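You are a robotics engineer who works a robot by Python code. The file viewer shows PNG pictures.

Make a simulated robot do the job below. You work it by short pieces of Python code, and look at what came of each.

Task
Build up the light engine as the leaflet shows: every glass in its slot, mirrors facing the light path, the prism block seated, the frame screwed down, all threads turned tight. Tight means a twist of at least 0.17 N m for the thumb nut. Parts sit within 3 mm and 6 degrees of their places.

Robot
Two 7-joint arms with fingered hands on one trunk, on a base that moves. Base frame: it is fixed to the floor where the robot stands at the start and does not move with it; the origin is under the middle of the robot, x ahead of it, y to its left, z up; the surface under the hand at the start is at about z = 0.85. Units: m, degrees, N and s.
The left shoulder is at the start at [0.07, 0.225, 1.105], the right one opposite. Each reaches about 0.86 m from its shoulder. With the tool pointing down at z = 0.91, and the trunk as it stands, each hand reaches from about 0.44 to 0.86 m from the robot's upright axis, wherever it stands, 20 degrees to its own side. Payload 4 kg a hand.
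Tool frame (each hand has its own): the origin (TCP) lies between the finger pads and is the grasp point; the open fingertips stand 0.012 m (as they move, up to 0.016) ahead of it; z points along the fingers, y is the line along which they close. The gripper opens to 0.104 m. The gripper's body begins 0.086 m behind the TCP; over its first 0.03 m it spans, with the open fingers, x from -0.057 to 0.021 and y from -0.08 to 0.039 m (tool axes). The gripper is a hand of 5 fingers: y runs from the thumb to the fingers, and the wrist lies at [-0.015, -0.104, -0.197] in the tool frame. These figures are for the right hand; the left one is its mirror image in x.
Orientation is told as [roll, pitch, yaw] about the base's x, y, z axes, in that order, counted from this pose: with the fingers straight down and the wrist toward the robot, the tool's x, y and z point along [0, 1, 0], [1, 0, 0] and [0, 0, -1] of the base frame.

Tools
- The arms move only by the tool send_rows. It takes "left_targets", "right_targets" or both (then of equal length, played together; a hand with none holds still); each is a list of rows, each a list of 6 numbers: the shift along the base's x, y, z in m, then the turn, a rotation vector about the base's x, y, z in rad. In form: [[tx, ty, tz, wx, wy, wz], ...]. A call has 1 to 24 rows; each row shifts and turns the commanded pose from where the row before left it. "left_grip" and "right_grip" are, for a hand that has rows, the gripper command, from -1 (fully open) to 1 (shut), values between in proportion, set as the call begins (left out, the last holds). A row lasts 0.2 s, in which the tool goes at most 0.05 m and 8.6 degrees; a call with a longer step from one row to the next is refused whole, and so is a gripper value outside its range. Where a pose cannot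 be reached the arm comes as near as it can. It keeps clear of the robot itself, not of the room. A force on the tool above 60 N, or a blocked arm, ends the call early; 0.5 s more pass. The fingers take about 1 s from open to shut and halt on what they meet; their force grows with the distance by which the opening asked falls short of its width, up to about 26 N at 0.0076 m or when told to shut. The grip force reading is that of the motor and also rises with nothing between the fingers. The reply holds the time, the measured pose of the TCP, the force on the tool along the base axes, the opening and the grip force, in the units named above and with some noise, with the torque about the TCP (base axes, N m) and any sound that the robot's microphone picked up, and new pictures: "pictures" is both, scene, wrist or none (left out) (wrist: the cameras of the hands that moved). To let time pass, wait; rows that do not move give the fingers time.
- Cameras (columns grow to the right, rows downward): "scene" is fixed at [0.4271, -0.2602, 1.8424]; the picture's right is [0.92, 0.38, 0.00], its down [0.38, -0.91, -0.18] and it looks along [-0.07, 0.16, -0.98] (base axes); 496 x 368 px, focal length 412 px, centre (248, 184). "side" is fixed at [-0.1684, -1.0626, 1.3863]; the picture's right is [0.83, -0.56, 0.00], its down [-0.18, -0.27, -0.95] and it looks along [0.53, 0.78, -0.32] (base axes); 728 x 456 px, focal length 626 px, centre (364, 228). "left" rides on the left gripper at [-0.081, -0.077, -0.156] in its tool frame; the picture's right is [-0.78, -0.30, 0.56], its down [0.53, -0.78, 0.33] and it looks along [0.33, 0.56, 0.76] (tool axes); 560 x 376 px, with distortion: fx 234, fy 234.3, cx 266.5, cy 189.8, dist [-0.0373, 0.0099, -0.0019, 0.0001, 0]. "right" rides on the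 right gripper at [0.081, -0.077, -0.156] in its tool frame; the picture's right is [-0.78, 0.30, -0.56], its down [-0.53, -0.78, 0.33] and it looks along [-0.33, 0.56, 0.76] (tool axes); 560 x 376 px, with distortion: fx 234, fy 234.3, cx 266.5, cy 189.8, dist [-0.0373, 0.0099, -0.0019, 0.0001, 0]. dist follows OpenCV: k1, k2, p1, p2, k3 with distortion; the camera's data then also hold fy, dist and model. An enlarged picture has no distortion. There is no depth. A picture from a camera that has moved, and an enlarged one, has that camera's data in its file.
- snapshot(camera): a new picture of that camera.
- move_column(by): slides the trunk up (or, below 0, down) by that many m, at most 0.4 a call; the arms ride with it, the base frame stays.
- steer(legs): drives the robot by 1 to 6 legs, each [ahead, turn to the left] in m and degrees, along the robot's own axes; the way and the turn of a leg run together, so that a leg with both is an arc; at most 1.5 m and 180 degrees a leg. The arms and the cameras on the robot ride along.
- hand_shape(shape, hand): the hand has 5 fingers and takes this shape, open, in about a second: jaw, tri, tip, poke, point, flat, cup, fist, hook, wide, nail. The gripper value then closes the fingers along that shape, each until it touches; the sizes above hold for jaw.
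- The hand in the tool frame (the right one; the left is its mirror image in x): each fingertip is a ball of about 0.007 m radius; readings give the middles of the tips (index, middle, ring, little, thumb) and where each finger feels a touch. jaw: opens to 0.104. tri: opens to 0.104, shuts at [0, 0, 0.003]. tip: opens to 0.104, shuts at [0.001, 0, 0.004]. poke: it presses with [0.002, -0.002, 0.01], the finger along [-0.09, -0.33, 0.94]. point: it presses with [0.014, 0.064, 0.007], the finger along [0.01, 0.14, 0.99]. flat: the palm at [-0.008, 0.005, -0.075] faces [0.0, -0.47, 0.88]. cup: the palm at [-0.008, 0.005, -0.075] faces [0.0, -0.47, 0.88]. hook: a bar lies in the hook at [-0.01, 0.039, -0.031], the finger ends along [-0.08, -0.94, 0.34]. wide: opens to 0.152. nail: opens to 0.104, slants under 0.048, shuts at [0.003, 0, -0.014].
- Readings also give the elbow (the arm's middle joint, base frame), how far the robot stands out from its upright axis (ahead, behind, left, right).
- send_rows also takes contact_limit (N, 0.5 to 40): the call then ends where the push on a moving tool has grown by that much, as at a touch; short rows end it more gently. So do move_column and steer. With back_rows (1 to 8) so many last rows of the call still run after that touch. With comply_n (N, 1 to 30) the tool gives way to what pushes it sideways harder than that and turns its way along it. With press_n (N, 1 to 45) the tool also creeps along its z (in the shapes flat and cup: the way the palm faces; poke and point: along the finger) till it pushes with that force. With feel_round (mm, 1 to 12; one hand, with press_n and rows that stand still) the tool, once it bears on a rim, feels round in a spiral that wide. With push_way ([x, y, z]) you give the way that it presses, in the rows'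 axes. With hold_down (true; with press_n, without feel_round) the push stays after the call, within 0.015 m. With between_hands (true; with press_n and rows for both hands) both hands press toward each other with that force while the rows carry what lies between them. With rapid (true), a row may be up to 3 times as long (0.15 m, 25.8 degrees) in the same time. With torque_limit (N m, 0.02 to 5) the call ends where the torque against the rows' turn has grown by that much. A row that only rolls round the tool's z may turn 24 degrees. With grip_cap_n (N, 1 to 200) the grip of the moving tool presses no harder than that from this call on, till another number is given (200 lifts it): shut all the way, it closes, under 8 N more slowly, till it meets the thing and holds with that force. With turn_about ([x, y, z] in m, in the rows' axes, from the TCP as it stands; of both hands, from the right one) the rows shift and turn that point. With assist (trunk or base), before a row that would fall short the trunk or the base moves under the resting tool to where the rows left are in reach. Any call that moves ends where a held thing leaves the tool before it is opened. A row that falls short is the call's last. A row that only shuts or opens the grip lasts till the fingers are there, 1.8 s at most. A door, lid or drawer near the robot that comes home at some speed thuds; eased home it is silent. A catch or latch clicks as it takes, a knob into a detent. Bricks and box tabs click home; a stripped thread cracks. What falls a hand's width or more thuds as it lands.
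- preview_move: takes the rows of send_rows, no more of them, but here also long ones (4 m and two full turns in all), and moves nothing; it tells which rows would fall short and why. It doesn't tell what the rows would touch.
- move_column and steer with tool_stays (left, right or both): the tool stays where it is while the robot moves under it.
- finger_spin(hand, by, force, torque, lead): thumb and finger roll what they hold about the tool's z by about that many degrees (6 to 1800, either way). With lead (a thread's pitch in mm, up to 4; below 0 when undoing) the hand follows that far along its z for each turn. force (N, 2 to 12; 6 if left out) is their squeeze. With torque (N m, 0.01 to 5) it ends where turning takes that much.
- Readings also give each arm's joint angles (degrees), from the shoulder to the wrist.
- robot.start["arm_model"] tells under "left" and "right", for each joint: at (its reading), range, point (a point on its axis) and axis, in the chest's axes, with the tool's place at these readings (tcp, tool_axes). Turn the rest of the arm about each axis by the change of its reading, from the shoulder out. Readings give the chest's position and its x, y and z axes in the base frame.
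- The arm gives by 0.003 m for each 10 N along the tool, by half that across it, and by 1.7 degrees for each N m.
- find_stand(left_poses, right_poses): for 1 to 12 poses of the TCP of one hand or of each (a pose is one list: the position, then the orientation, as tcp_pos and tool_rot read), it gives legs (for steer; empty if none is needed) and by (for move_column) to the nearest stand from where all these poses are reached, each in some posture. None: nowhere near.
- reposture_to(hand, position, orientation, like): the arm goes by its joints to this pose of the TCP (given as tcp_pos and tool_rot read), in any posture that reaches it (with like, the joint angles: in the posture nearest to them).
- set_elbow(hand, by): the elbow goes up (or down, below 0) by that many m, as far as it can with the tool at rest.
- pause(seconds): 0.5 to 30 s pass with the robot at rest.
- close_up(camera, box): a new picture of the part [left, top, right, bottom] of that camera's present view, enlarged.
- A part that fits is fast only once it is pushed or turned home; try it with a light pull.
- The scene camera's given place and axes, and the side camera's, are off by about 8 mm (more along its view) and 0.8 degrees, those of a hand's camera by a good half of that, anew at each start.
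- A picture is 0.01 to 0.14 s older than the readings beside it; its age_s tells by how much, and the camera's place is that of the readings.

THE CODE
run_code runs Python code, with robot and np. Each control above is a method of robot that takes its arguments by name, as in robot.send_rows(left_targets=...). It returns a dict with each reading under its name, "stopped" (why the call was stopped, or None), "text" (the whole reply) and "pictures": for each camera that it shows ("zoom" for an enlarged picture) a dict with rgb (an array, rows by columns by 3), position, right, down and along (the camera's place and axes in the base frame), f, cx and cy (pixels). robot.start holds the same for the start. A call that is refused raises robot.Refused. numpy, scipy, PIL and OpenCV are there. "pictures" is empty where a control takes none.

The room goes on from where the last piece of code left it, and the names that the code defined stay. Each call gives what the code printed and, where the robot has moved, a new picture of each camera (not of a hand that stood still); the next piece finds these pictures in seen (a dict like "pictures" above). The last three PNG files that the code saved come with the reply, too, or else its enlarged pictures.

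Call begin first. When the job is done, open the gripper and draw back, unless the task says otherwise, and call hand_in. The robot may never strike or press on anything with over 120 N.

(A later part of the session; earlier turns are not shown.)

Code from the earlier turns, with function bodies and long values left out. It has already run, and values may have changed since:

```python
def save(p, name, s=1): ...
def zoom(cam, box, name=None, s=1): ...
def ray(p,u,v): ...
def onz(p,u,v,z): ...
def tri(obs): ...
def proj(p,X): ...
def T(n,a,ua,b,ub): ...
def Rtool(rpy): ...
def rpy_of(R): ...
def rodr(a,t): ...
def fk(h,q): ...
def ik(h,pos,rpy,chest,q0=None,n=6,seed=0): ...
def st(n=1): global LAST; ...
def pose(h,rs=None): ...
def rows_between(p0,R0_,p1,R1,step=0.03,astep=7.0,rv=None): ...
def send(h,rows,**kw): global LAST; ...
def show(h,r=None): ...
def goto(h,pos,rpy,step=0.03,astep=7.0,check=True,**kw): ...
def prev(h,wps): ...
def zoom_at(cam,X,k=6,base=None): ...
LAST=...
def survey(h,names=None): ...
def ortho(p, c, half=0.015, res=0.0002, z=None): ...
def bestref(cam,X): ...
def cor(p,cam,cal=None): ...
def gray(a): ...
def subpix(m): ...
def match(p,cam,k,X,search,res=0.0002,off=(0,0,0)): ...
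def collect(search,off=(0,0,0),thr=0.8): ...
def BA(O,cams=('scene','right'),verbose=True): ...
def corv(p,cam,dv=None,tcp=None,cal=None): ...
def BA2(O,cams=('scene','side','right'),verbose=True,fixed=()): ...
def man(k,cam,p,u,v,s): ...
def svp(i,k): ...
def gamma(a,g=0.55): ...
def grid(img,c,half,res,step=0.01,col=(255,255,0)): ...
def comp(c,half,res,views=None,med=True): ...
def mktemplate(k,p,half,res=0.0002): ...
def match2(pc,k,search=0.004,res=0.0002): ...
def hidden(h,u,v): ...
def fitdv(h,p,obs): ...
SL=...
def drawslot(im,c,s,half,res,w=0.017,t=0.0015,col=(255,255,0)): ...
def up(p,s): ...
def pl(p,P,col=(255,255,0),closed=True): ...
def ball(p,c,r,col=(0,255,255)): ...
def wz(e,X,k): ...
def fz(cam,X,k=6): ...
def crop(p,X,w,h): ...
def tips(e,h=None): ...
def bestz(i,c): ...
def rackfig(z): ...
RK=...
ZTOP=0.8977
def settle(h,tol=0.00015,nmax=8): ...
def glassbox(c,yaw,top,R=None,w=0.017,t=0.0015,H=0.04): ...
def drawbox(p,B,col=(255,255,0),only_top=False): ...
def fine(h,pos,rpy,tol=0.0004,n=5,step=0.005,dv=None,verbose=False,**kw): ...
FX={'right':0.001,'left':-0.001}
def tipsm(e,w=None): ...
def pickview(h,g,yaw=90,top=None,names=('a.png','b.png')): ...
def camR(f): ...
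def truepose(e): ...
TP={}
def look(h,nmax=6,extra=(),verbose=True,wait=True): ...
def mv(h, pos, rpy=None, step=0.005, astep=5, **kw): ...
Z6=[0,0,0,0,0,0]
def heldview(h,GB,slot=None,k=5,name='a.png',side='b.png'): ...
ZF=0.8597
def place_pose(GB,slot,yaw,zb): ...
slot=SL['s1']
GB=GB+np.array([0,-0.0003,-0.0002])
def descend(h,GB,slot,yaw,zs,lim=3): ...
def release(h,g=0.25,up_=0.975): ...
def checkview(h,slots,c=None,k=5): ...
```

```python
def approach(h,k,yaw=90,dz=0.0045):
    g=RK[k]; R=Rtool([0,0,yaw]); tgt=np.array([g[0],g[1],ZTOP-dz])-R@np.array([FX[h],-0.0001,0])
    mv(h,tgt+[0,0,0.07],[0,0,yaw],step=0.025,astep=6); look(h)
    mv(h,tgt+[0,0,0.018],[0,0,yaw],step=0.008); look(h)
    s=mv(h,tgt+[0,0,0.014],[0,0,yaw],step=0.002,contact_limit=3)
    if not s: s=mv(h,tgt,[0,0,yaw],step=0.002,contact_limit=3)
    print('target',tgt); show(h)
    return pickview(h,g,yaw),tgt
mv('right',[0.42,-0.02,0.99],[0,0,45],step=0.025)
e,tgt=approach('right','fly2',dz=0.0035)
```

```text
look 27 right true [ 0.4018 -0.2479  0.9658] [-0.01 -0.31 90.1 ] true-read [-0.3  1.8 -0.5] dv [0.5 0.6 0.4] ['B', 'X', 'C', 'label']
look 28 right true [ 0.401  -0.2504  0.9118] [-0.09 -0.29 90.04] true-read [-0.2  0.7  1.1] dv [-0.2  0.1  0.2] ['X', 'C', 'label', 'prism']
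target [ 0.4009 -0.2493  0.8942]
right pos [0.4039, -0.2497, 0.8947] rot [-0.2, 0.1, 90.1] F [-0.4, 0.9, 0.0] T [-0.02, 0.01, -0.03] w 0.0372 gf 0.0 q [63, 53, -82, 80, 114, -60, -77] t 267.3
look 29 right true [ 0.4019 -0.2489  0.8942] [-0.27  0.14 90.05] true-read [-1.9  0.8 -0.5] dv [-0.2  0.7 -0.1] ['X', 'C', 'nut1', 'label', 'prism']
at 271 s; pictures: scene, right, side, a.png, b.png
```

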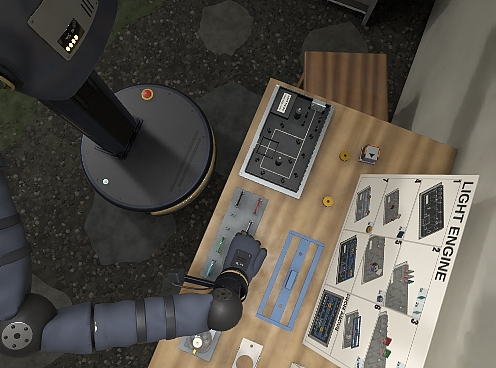

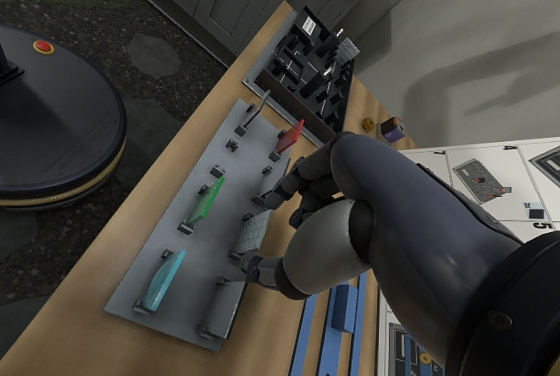

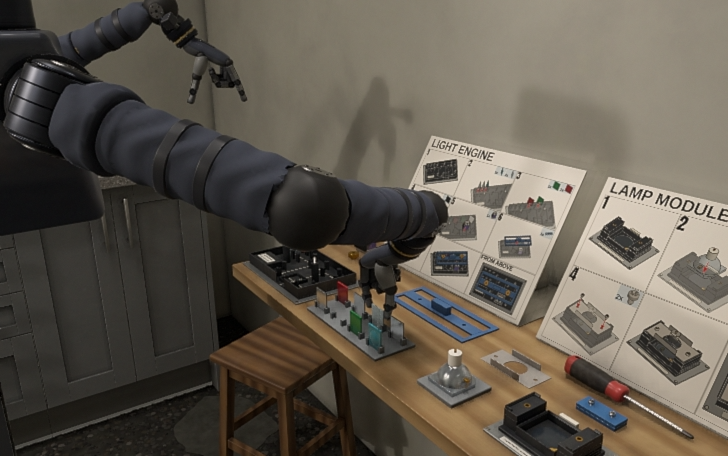

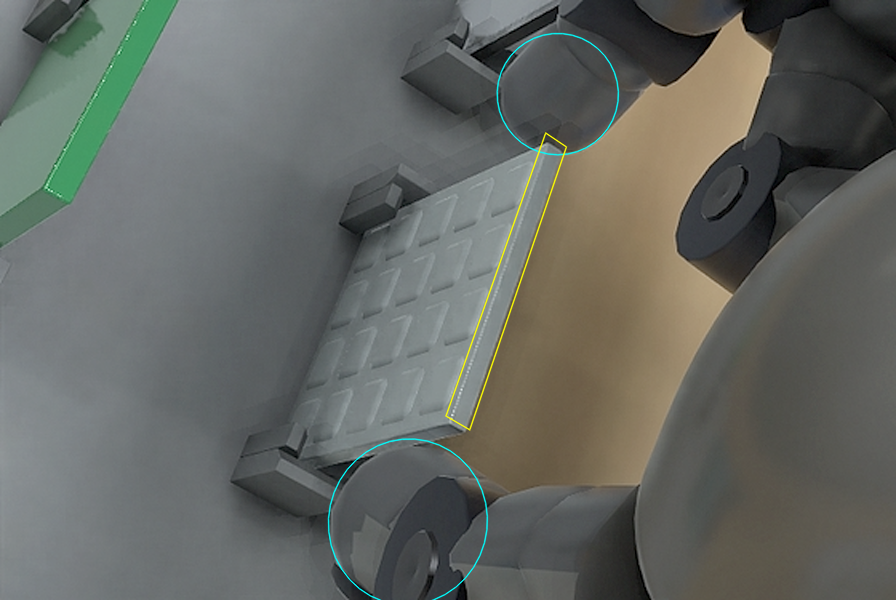

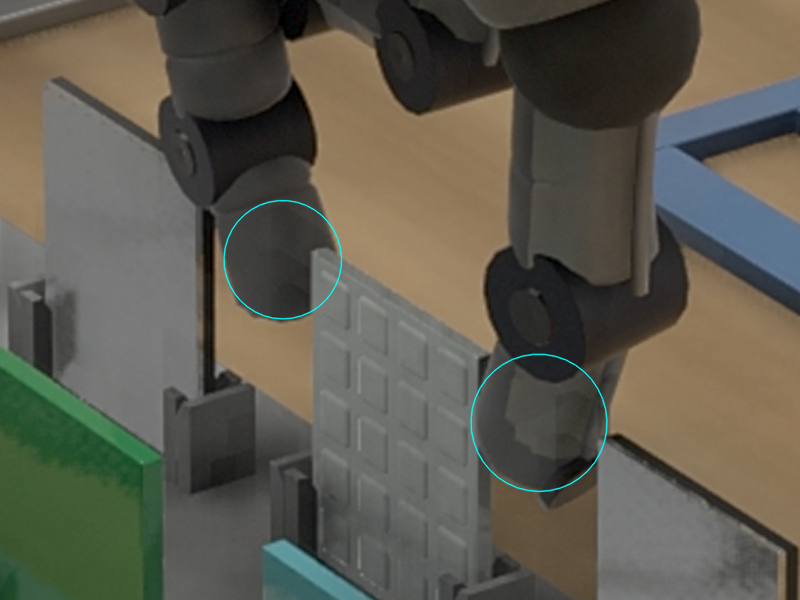

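```python
RK['fly2']=(0.3997,-0.2500)
def grab(h,k,tgt,yaw=90,cap=7):
    mv(h,tgt,[0,0,yaw],step=0.001)
    send(h,[Z6]*4,grip=1,grip_cap_n=cap); show(h); print(LAST.get(h+'_touch'))
    e=look(h); GB=(glassbox(RK[k],yaw,ZTOP)-e['pt'])@e['Rt']; print('GB centre',GB[4:].mean(0)*1000)
    p=e['pt'].copy()
    s=mv(h,p+[0,0,0.018],step=0.003,contact_limit=4)
    if not s: mv(h,p+[0,0,0.075],step=0.008)
    show(h)
    heldview(h,GB); return GB
GB=grab('right','fly2',tgt+[0,-0.0006,0])
```

```text
right pos [0.4006, -0.2508, 0.8947] rot [0.3, 0.3, 90.0] F [-0.1, 0.9, -1.2] T [0.04, 0.0, 0.01] w 0.0294 gf 6.8 q [64, 53, -82, 80, 114, -61, -76] t 275.3
[[0.0003, 0.0162, 0.0038], None, None, None, [0.0, -0.0181, 0.0028]]
look 30 right true [ 0.4006 -0.2502  0.8948] [ 0.2   0.31 90.07] true-read [0.  0.6 0.1] dv [0.2 0.  0.2] ['X', 'C', 'nut1', 'label', 'prism']
GB centre [ 0.7967  0.4357 37.0857]
right pos [0.4001, -0.251, 0.9686] rot [0.3, 0.3, 89.9] F [0.4, -0.3, 0.5] T [0.02, 0.02, -0.01] w 0.0293 gf 7.0 q [70, 57, -80, 86, 114, -67, -70] t 282.0
look 31 right true [ 0.4007 -0.2516  0.9701] [ 0.29  0.42 90.06] true-read [ 0.4 -0.7  1.5] dv [-0.5  1.3  0.7] ['B', 'X', 'C', 'label']
glass bottom centre [ 0.3997 -0.2515  0.933 ] top centre [ 0.3997 -0.2514  0.973 ]
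at 286 s; pictures: scene, right, side, a.png, b.png
```

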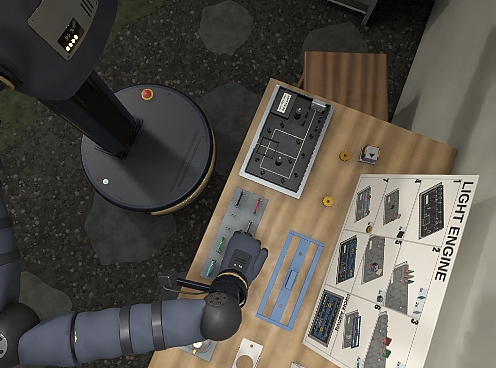

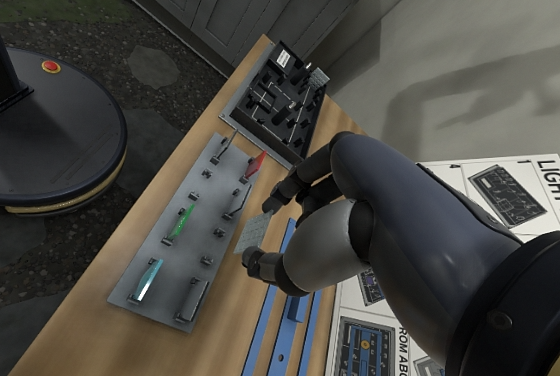

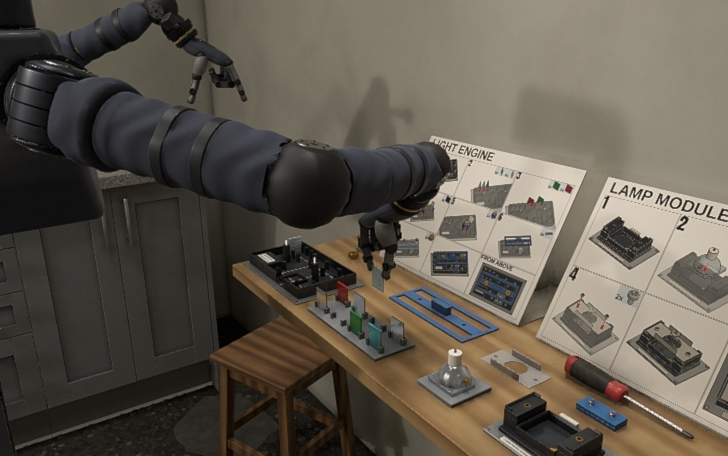

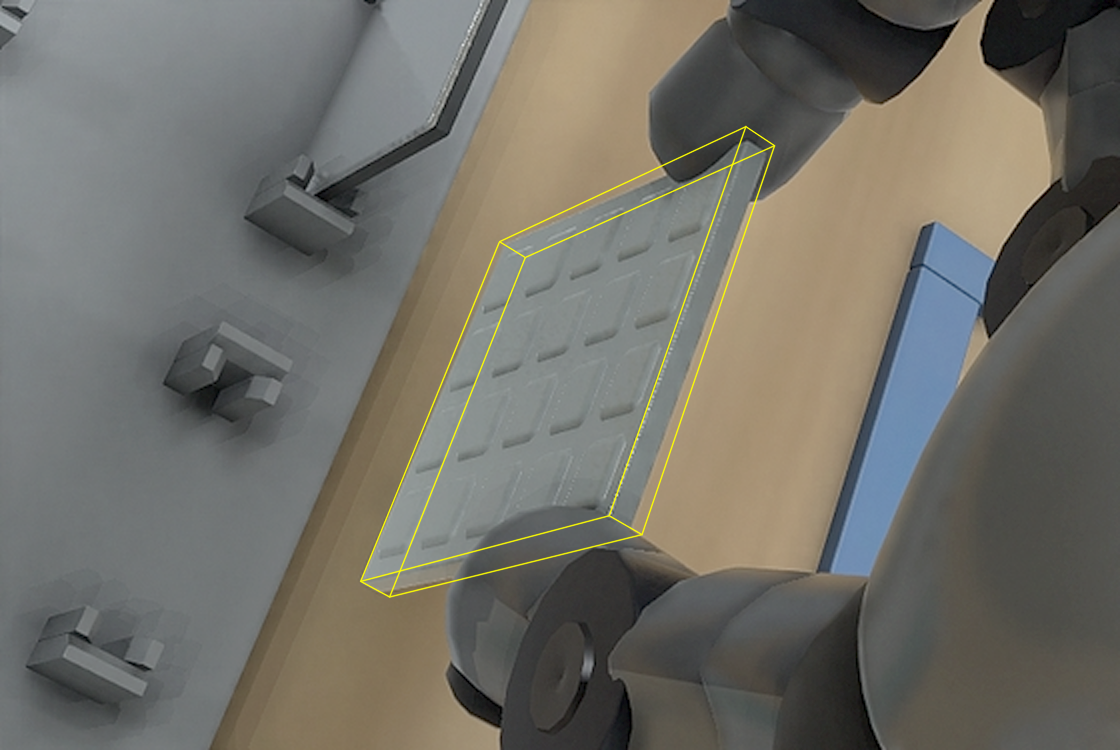

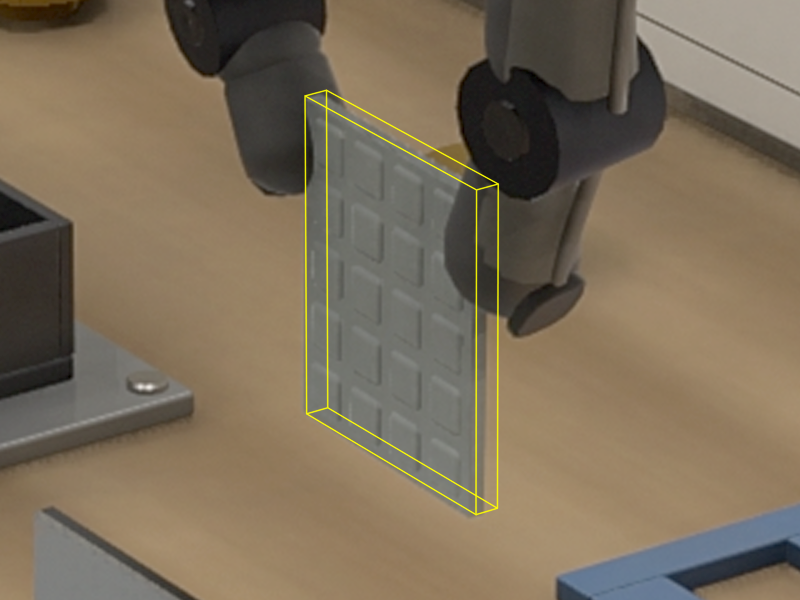

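```python
GB=GB+np.array([0.0005,-0.0005,0])
def carry(h,GB,slot,yaw,via):
    for v in via: mv(h,v[:3],v[3:],step=0.02)
    mv(h,place_pose(GB,slot,yaw,0.94),[0,0,yaw],step=0.02); show(h)
    look(h)
    mv(h,place_pose(GB,slot,yaw,0.885),[0,0,yaw],step=0.005,contact_limit=3); show(h)
    return heldview(h,GB,slot)
slot=SL['s2']
e=carry('right',GB,slot,0,[[0.42,-0.05,0.985,0,0,50]])
```

```text
right pos [0.4472, 0.1227, 0.9774] rot [0.0, -0.2, -0.1] F [0.4, -0.2, -0.4] T [0.02, -0.01, -0.04] w 0.0291 gf 7.2 q [74, -2, -88, 79, 37, -83, 83] t 293.5
look 32 right true [0.4456 0.122  0.9779] [-0.06 -0.27 -0.04] true-read [-1.1 -0.2  1.4] dv [-0.2 -0.5 -0.6] ['label', 'inlet', 'C']
right pos [0.4458, 0.1228, 0.9211] rot [-0.1, -0.3, 0.0] F [-0.5, 0.1, -0.2] T [0.02, 0.01, 0.01] w 0.0289 gf 6.7 q [69, -3, -92, 74, 33, -78, 84] t 298.1
look 33 right true [0.4448 0.1223 0.9208] [ 0.01 -0.19  0.03] true-read [-0.5 -0.5  0.1] dv [ 0.5  0.3 -0.2] ['label', 'inlet', 'C', 'A']
glass bottom centre [0.4449 0.1236 0.8837] top centre [0.4446 0.1238 0.9237]
at 301 s; pictures: scene, right, side, a.png, b.png
```

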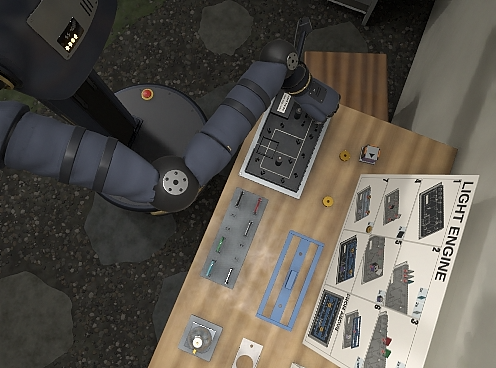

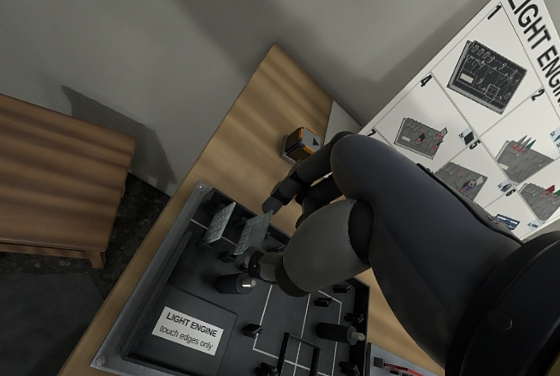

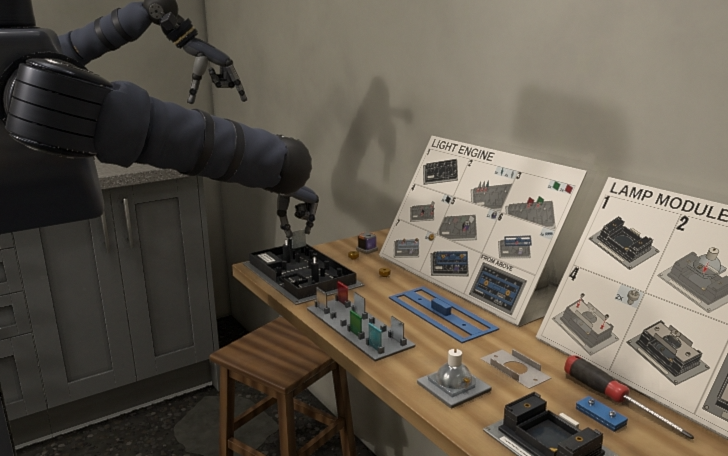

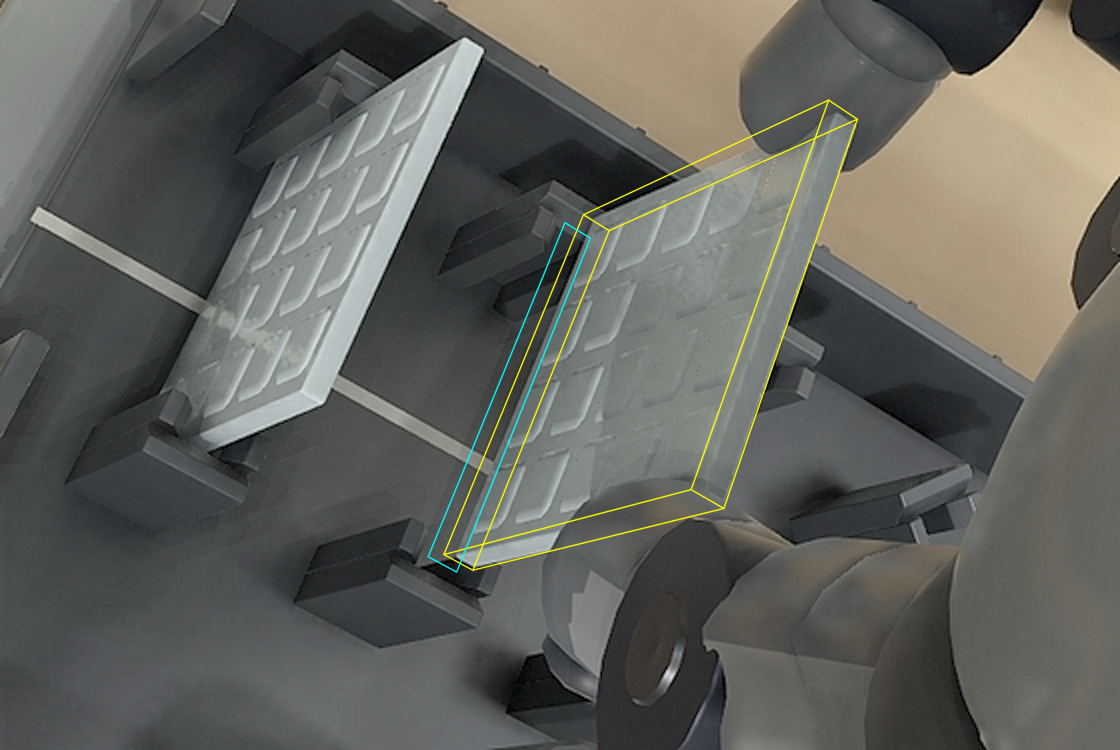

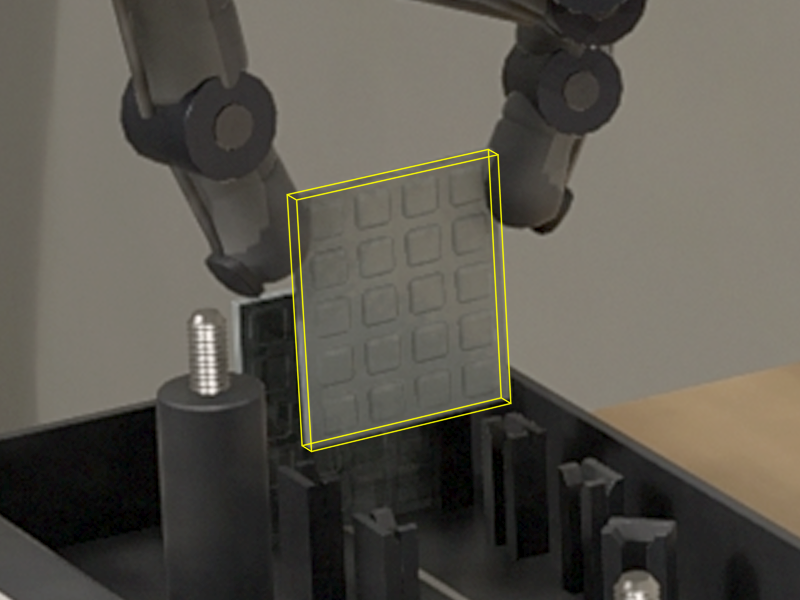

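```python
GB=GB+np.array([-0.0004,0.0001,0])
descend('right',GB,slot,0,[0.882,0.875,0.867])
e=heldview('right',GB,slot,k=4)
```

```text
zb 0.882 F [0.04, 0.18, 0.1] z 0.919 w 0.0289 
zb 0.875 F [-0.2, -0.12, -0.08] z 0.9107 w 0.0289 
zb 0.867 F [0.95, 0.0, 0.2] z 0.9033 w 0.0289 
look 34 right true [0.4445 0.1226 0.9039] [-0.21  0.14  0.02] true-read [-0.7  0.3  0.6] dv [ 0.4 -0.5  0.2] ['label', 'inlet', 'C', 'A']
glass bottom centre [0.4444 0.1234 0.8668] top centre [0.4443 0.1236 0.9068]
at 312 s; pictures: scene, right, side, a.png, b.png
```

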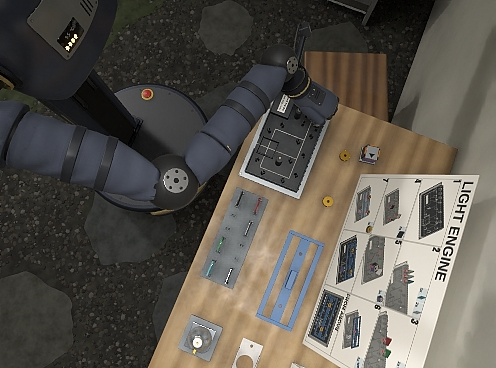

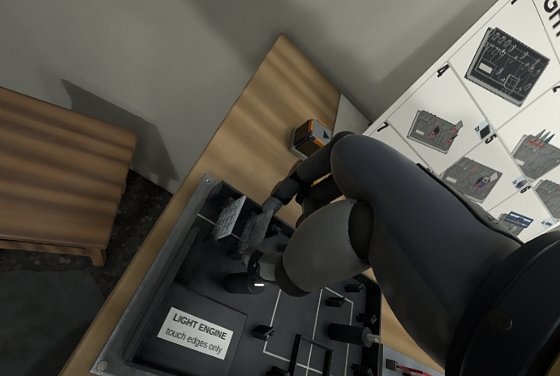

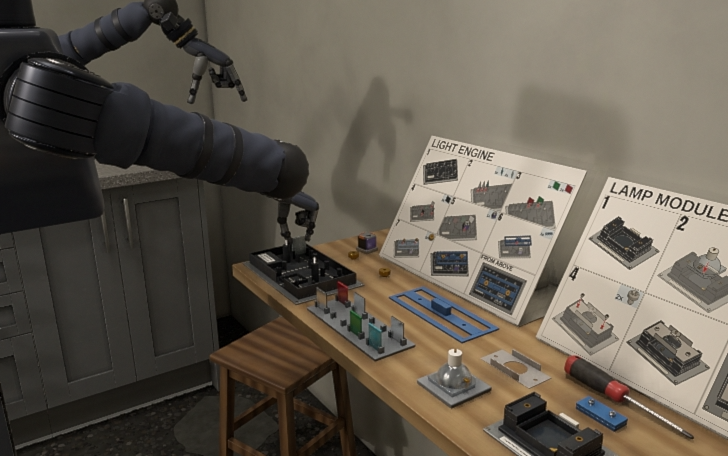

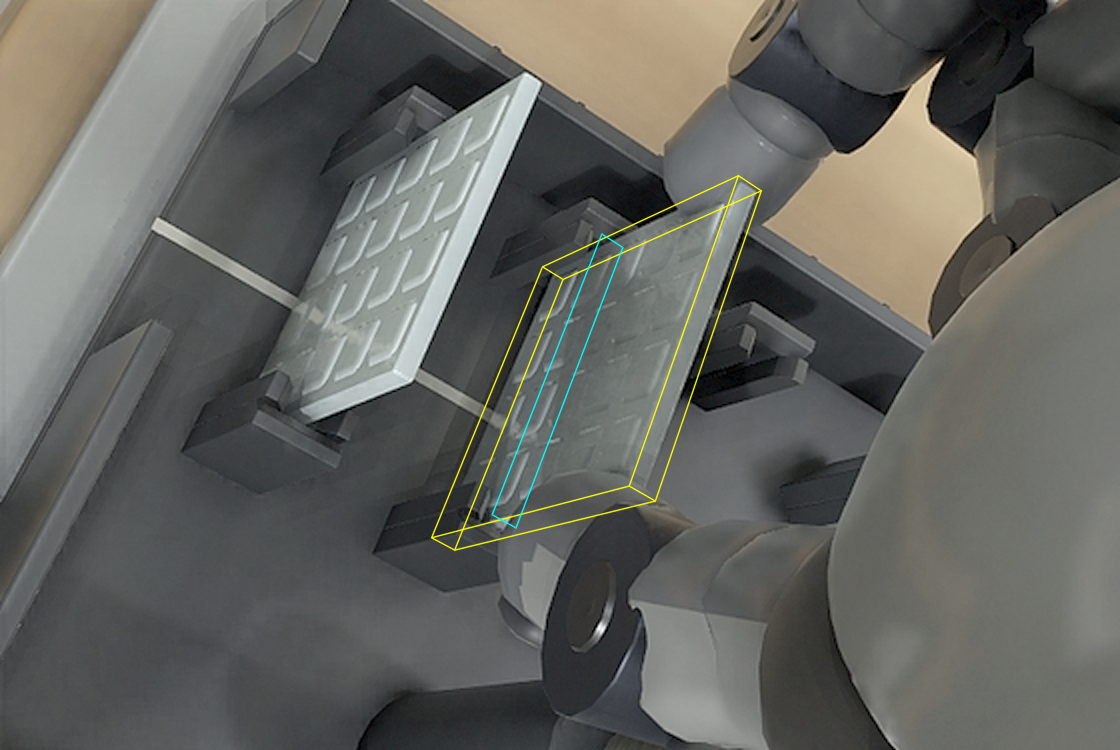

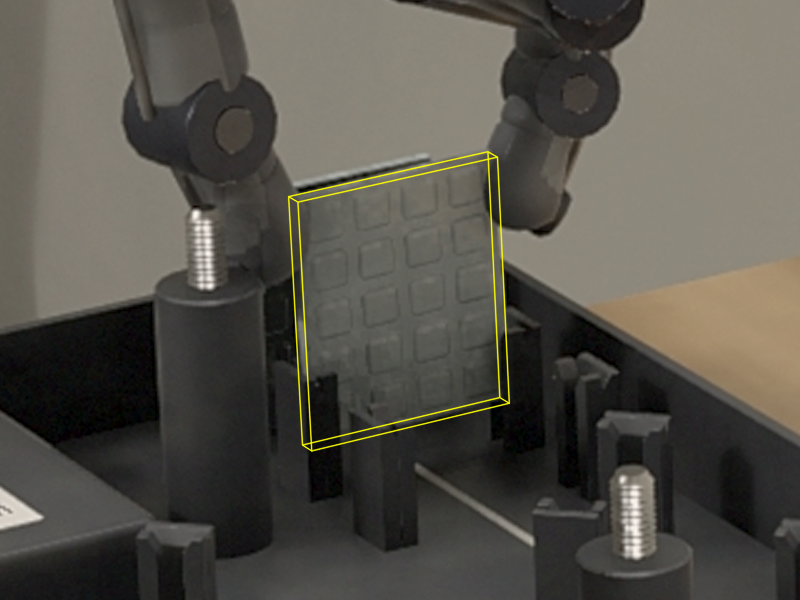

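```python
mv('right',place_pose(GB,slot,0,0.8668)+[0.0002,0,0],[0,0,0],step=0.001)
r=send('right',[Z6]*3); print(r['right_mean force'])
r=send('right',[Z6]*5,grip=0.27); show('right'); print(r.get('right_touch'),r['right_mean force'],[ (k,v) for k,v in r.items() if 'sound' in k])
p,R=TP['right']
mv('right',p+[0,0,0.016],step=0.003,contact_limit=3); mv('right',[p[0],p[1],0.975],step=0.01); show('right')
e=checkview('right',['s1','s2'])
```

```text
[-0.24, -0.05, -0.27]
right pos [0.446, 0.1234, 0.9047] rot [0.2, 0.2, 0.0] F [-0.1, -0.8, 0.9] T [-0.02, -0.01, -0.02] w 0.0371 gf 0.1 q [68, -3, -92, 72, 32, -76, 84] t 317.8
None [-0.33, 0.13, 0.12] []
right pos [0.4459, 0.1215, 0.9758] rot [0.2, 0.2, 0.0] F [0.4, 0.0, 0.2] T [0.01, 0.0, 0.04] w 0.037 gf 0.1 q [74, -2, -88, 78, 37, -83, 82] t 321.1
look 35 right true [0.4455 0.122  0.975 ] [ 0.18  0.01 -0.07] true-read [-0.6  0.5 -0.6] dv [ 0.8 -0.7  0.7] ['label', 'inlet', 'C']
at 324 s; pictures: scene, right, side, a.png, b.png
```

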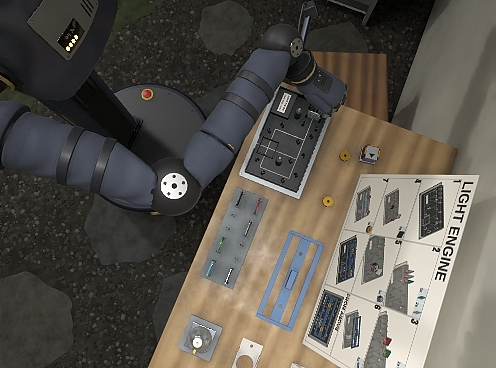

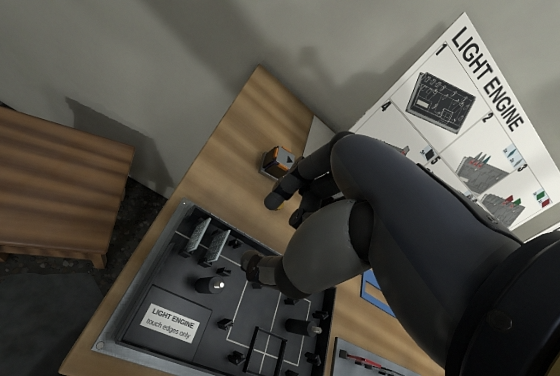

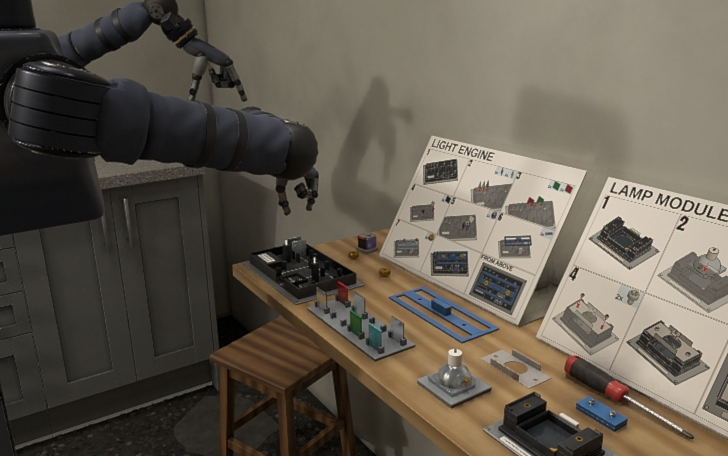

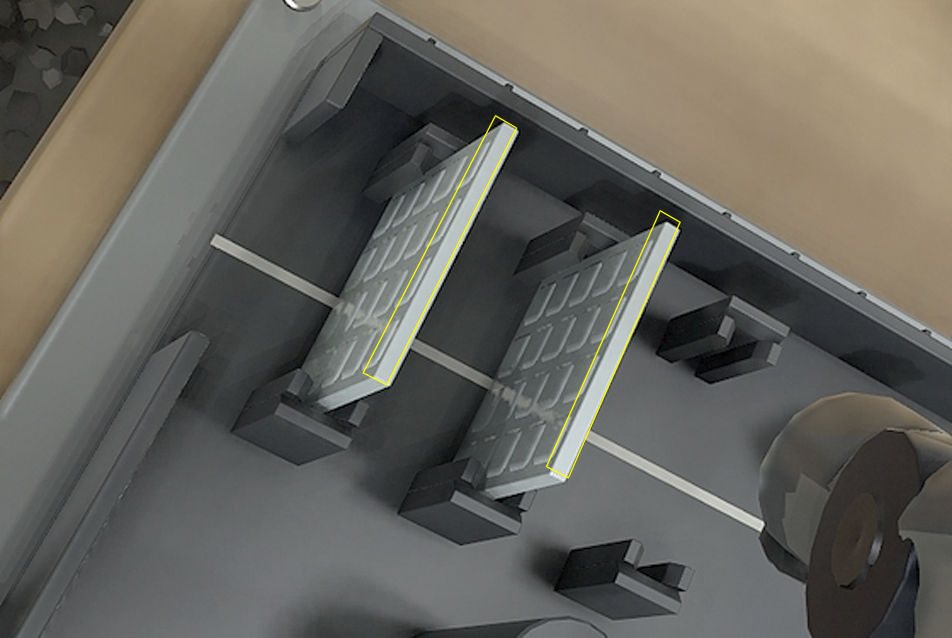

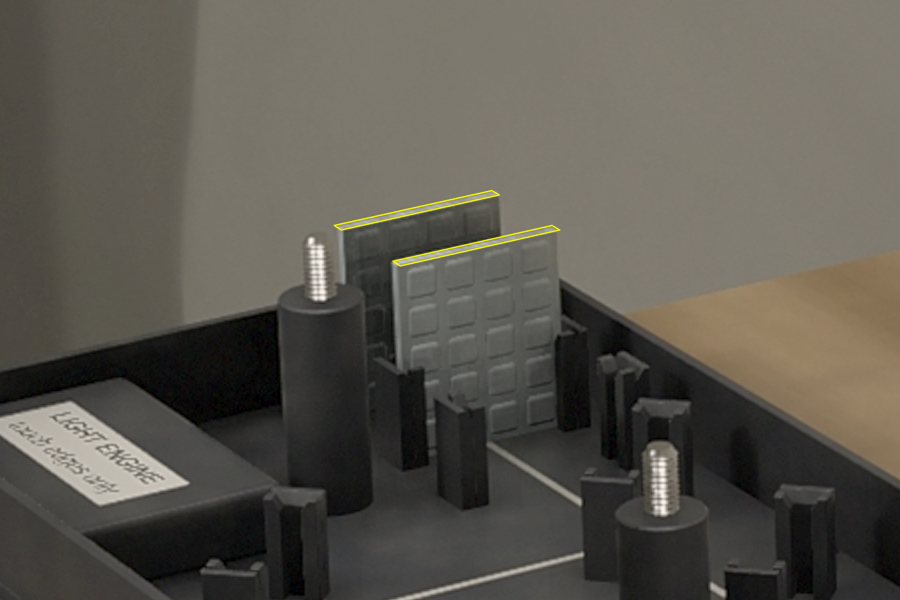

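```python
mv('right',[0.42,-0.04,0.99],[0,0,45],step=0.025,grip=0.18)
e,tgt=approach('right','teal',dz=0.004)
```

```text
look 36 right true [ 0.3574 -0.3076  0.9644] [ 0.12 -0.22 90.07] true-read [ 0.4 -0.3  1.5] dv [0.  0.1 0.3] ['X', 'C', 'label']
look 37 right true [ 0.3553 -0.3058  0.9115] [-0.27  0.18 89.96] true-read [-0.2  0.2  1.1] dv [0.  0.1 0.3] ['C', 'label', 'nut1', 'prism']
target [ 0.3555 -0.3071  0.8937]
right pos [0.3559, -0.3081, 0.8928] rot [-0.2, 0.2, 90.1] F [0.4, 0.1, -0.7] T [0.05, -0.01, 0.0] w 0.041 gf 0.2 q [62, 64, -84, 87, 118, -59, -83] t 340.2
look 38 right true [ 0.3555 -0.3076  0.8936] [-0.26  0.16 90.04] true-read [-0.5  0.4  0.9] dv [-0.   0.7  0.3] ['C', 'label', 'nut1', 'prism']
at 343 s; pictures: scene, right, side, a.png, b.png
```

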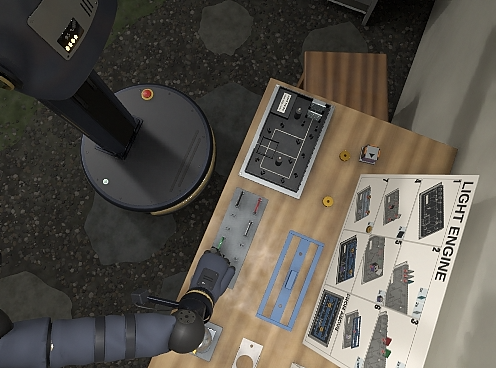

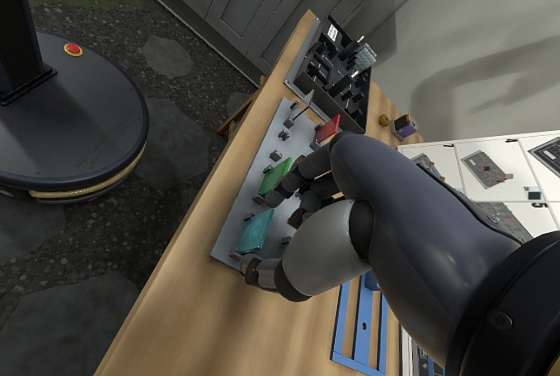

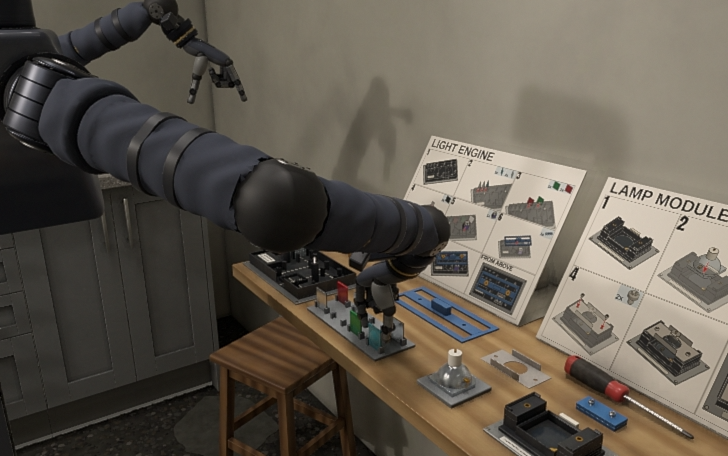

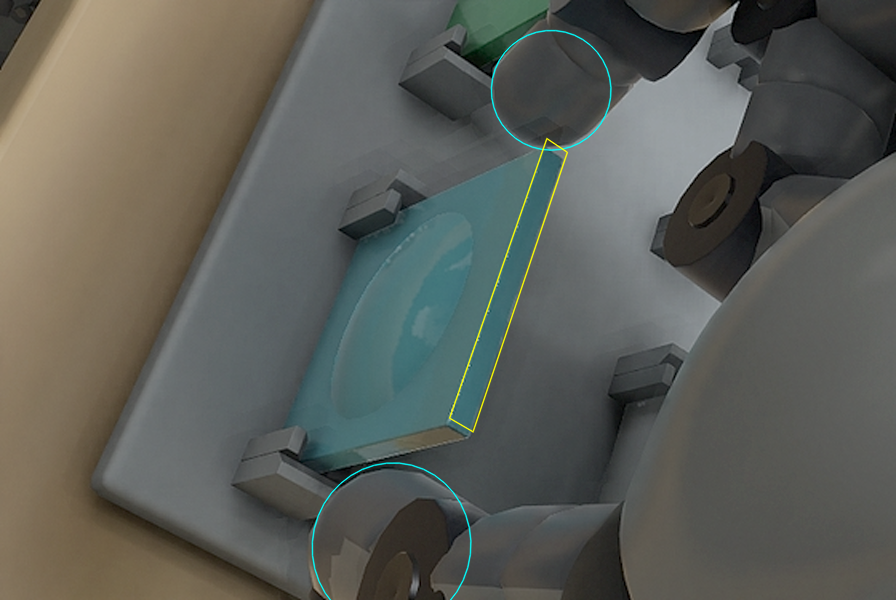

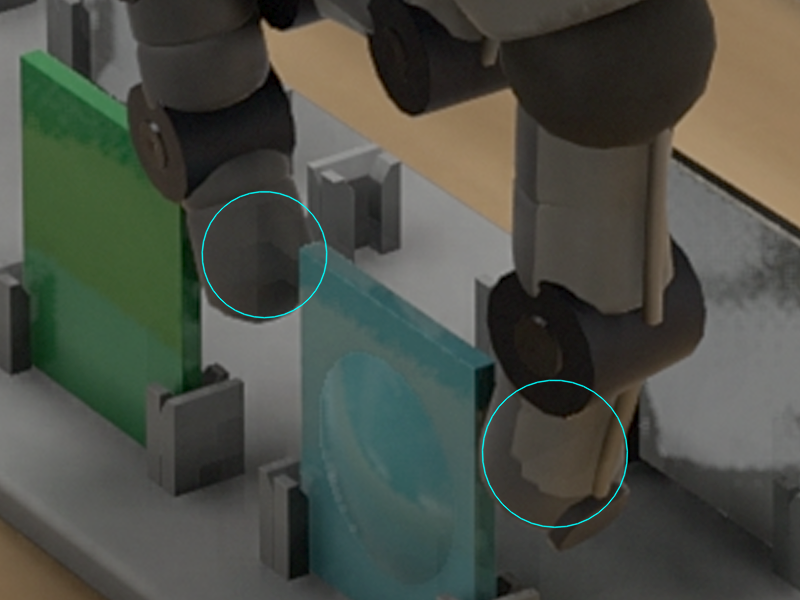

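```python
RK['teal']=(0.3542,-0.3080)
GB=grab('right','teal',np.array([0.3554,-0.3078,0.8937]))
```

```text
right pos [0.3549, -0.308, 0.8925] rot [0.6, -0.2, 90.1] F [0.3, -0.5, -1.3] T [0.0, 0.01, -0.04] w 0.0301 gf 6.7 q [62, 64, -84, 86, 118, -60, -83] t 347.5
[[-0.0002, 0.0163, 0.0043], None, None, None, [0.0, -0.0177, 0.003]]
look 39 right true [ 0.354  -0.3074  0.8929] [ 0.35 -0.15 89.97] true-read [-1.   0.5  0.4] dv [ 0.1 -0.2  0.5] ['C', 'label', 'nut1', 'prism']
GB centre [-0.363  -0.6714 35.2075]
right pos [0.3544, -0.3092, 0.9677] rot [0.5, -0.2, 90.1] F [0.0, 0.0, 0.4] T [0.03, 0.0, -0.04] w 0.0321 gf 6.9 q [70, 68, -83, 93, 119, -66, -76] t 353.6
look 40 right true [ 0.3543 -0.3073  0.9681] [ 0.47 -0.11 90.03] true-read [-0.1  1.7  0.7] dv [0.3 0.4 0.8] ['X', 'C', 'label']
glass bottom centre [ 0.3544 -0.3079  0.9329] top centre [ 0.3545 -0.3078  0.9729]
at 357 s; pictures: scene, right, side, a.png, b.png
```

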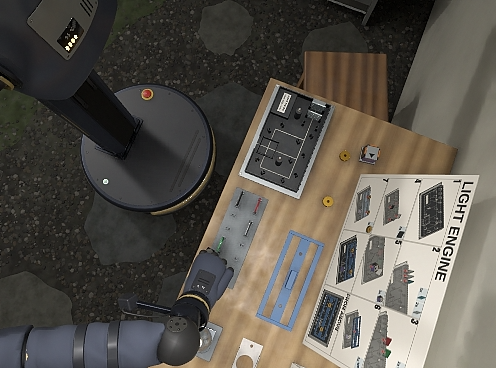

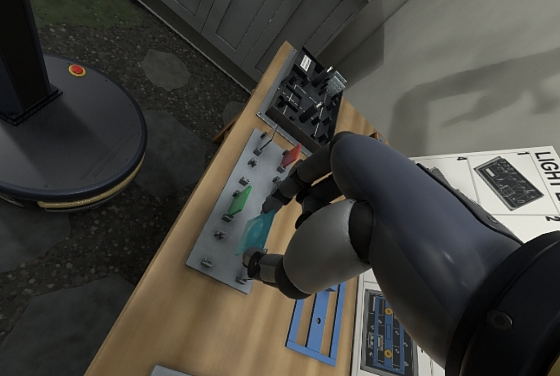

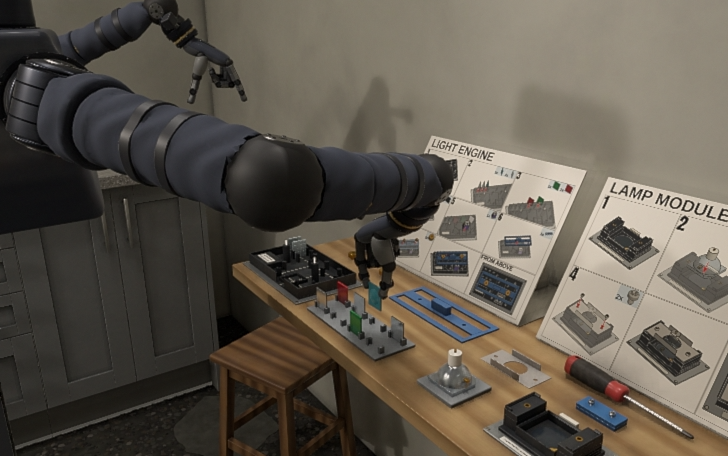

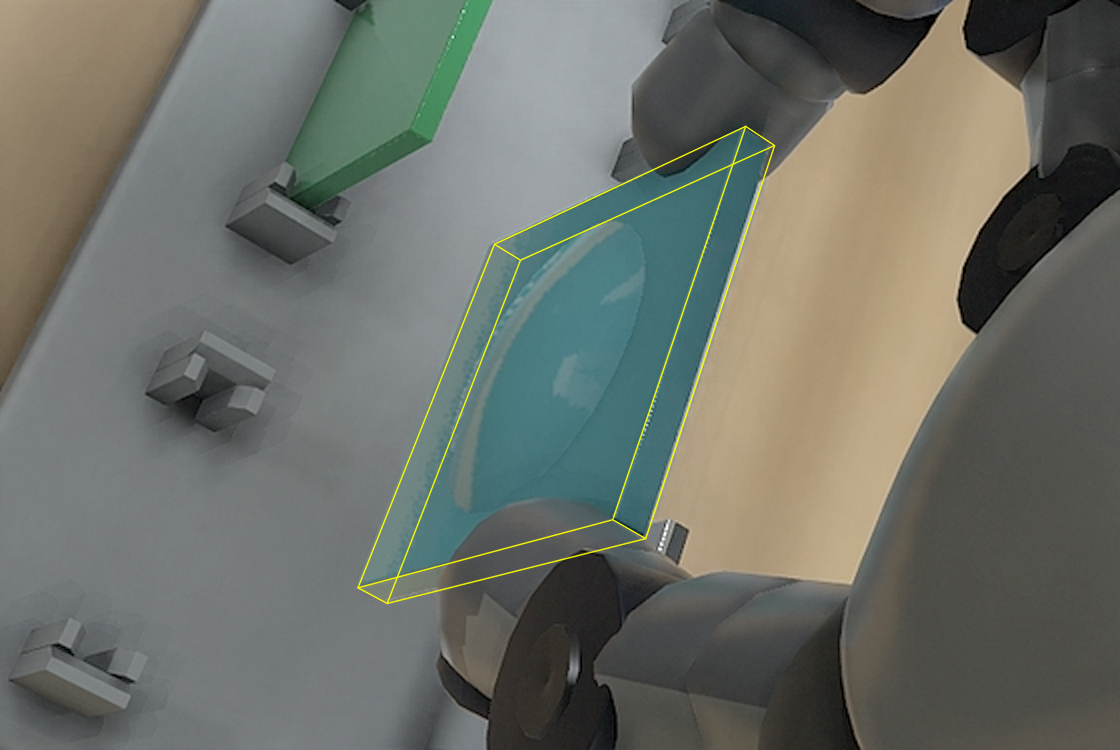

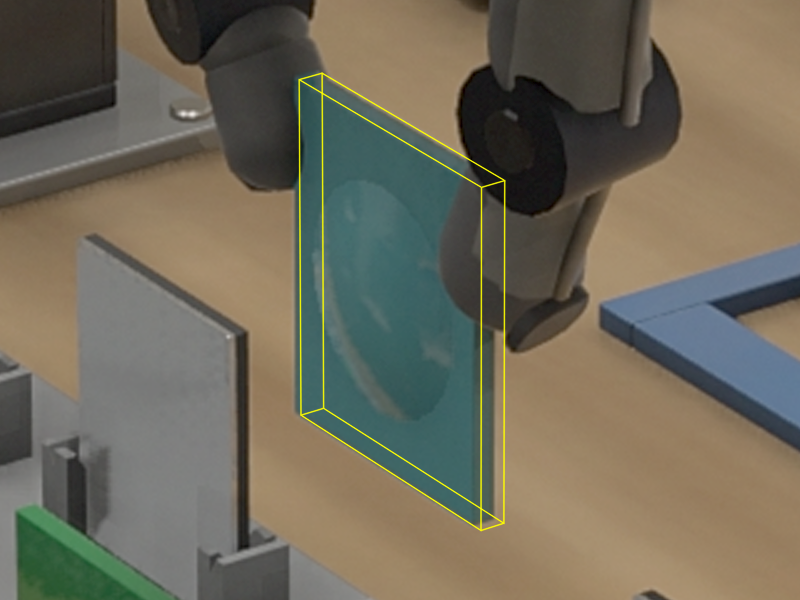

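```python
GB=GB+np.array([0.0002,0,0])
slot=SL['s3']
e=carry('right',GB,slot,0,[[0.41,-0.08,0.985,0,0,50]])
```

```text
right pos [0.4463, 0.0988, 0.9743] rot [0.0, 0.2, -0.2] F [-0.2, 0.3, -0.2] T [-0.01, 0.03, 0.02] w 0.0318 gf 6.4 q [74, 2, -89, 83, 37, -83, 83] t 364.8
look 41 right true [0.4453 0.0969 0.9748] [ 0.05  0.06 -0.14] true-read [-1.  -1.7  0.7] dv [-0.1 -1.2  0.2] ['label', 'inlet', 'C', 'J1', 'X', 'nut1']
right pos [0.4484, 0.0996, 0.9192] rot [0.0, 0.3, -0.2] F [0.5, 0.2, -0.4] T [0.01, -0.03, 0.0] w 0.0318 gf 7.1 q [70, 1, -92, 78, 34, -78, 85] t 369.6
look 42 right true [0.4472 0.1004 0.9196] [-0.05  0.06 -0.13] true-read [-1.3  0.5  0.4] dv [ 0.  -0.8  0.1] ['label', 'inlet', 'C', 'prism']
glass bottom centre [0.4465 0.1002 0.8844] top centre [0.4467 0.1005 0.9244]
at 373 s; pictures: scene, right, side, a.png, b.png
```

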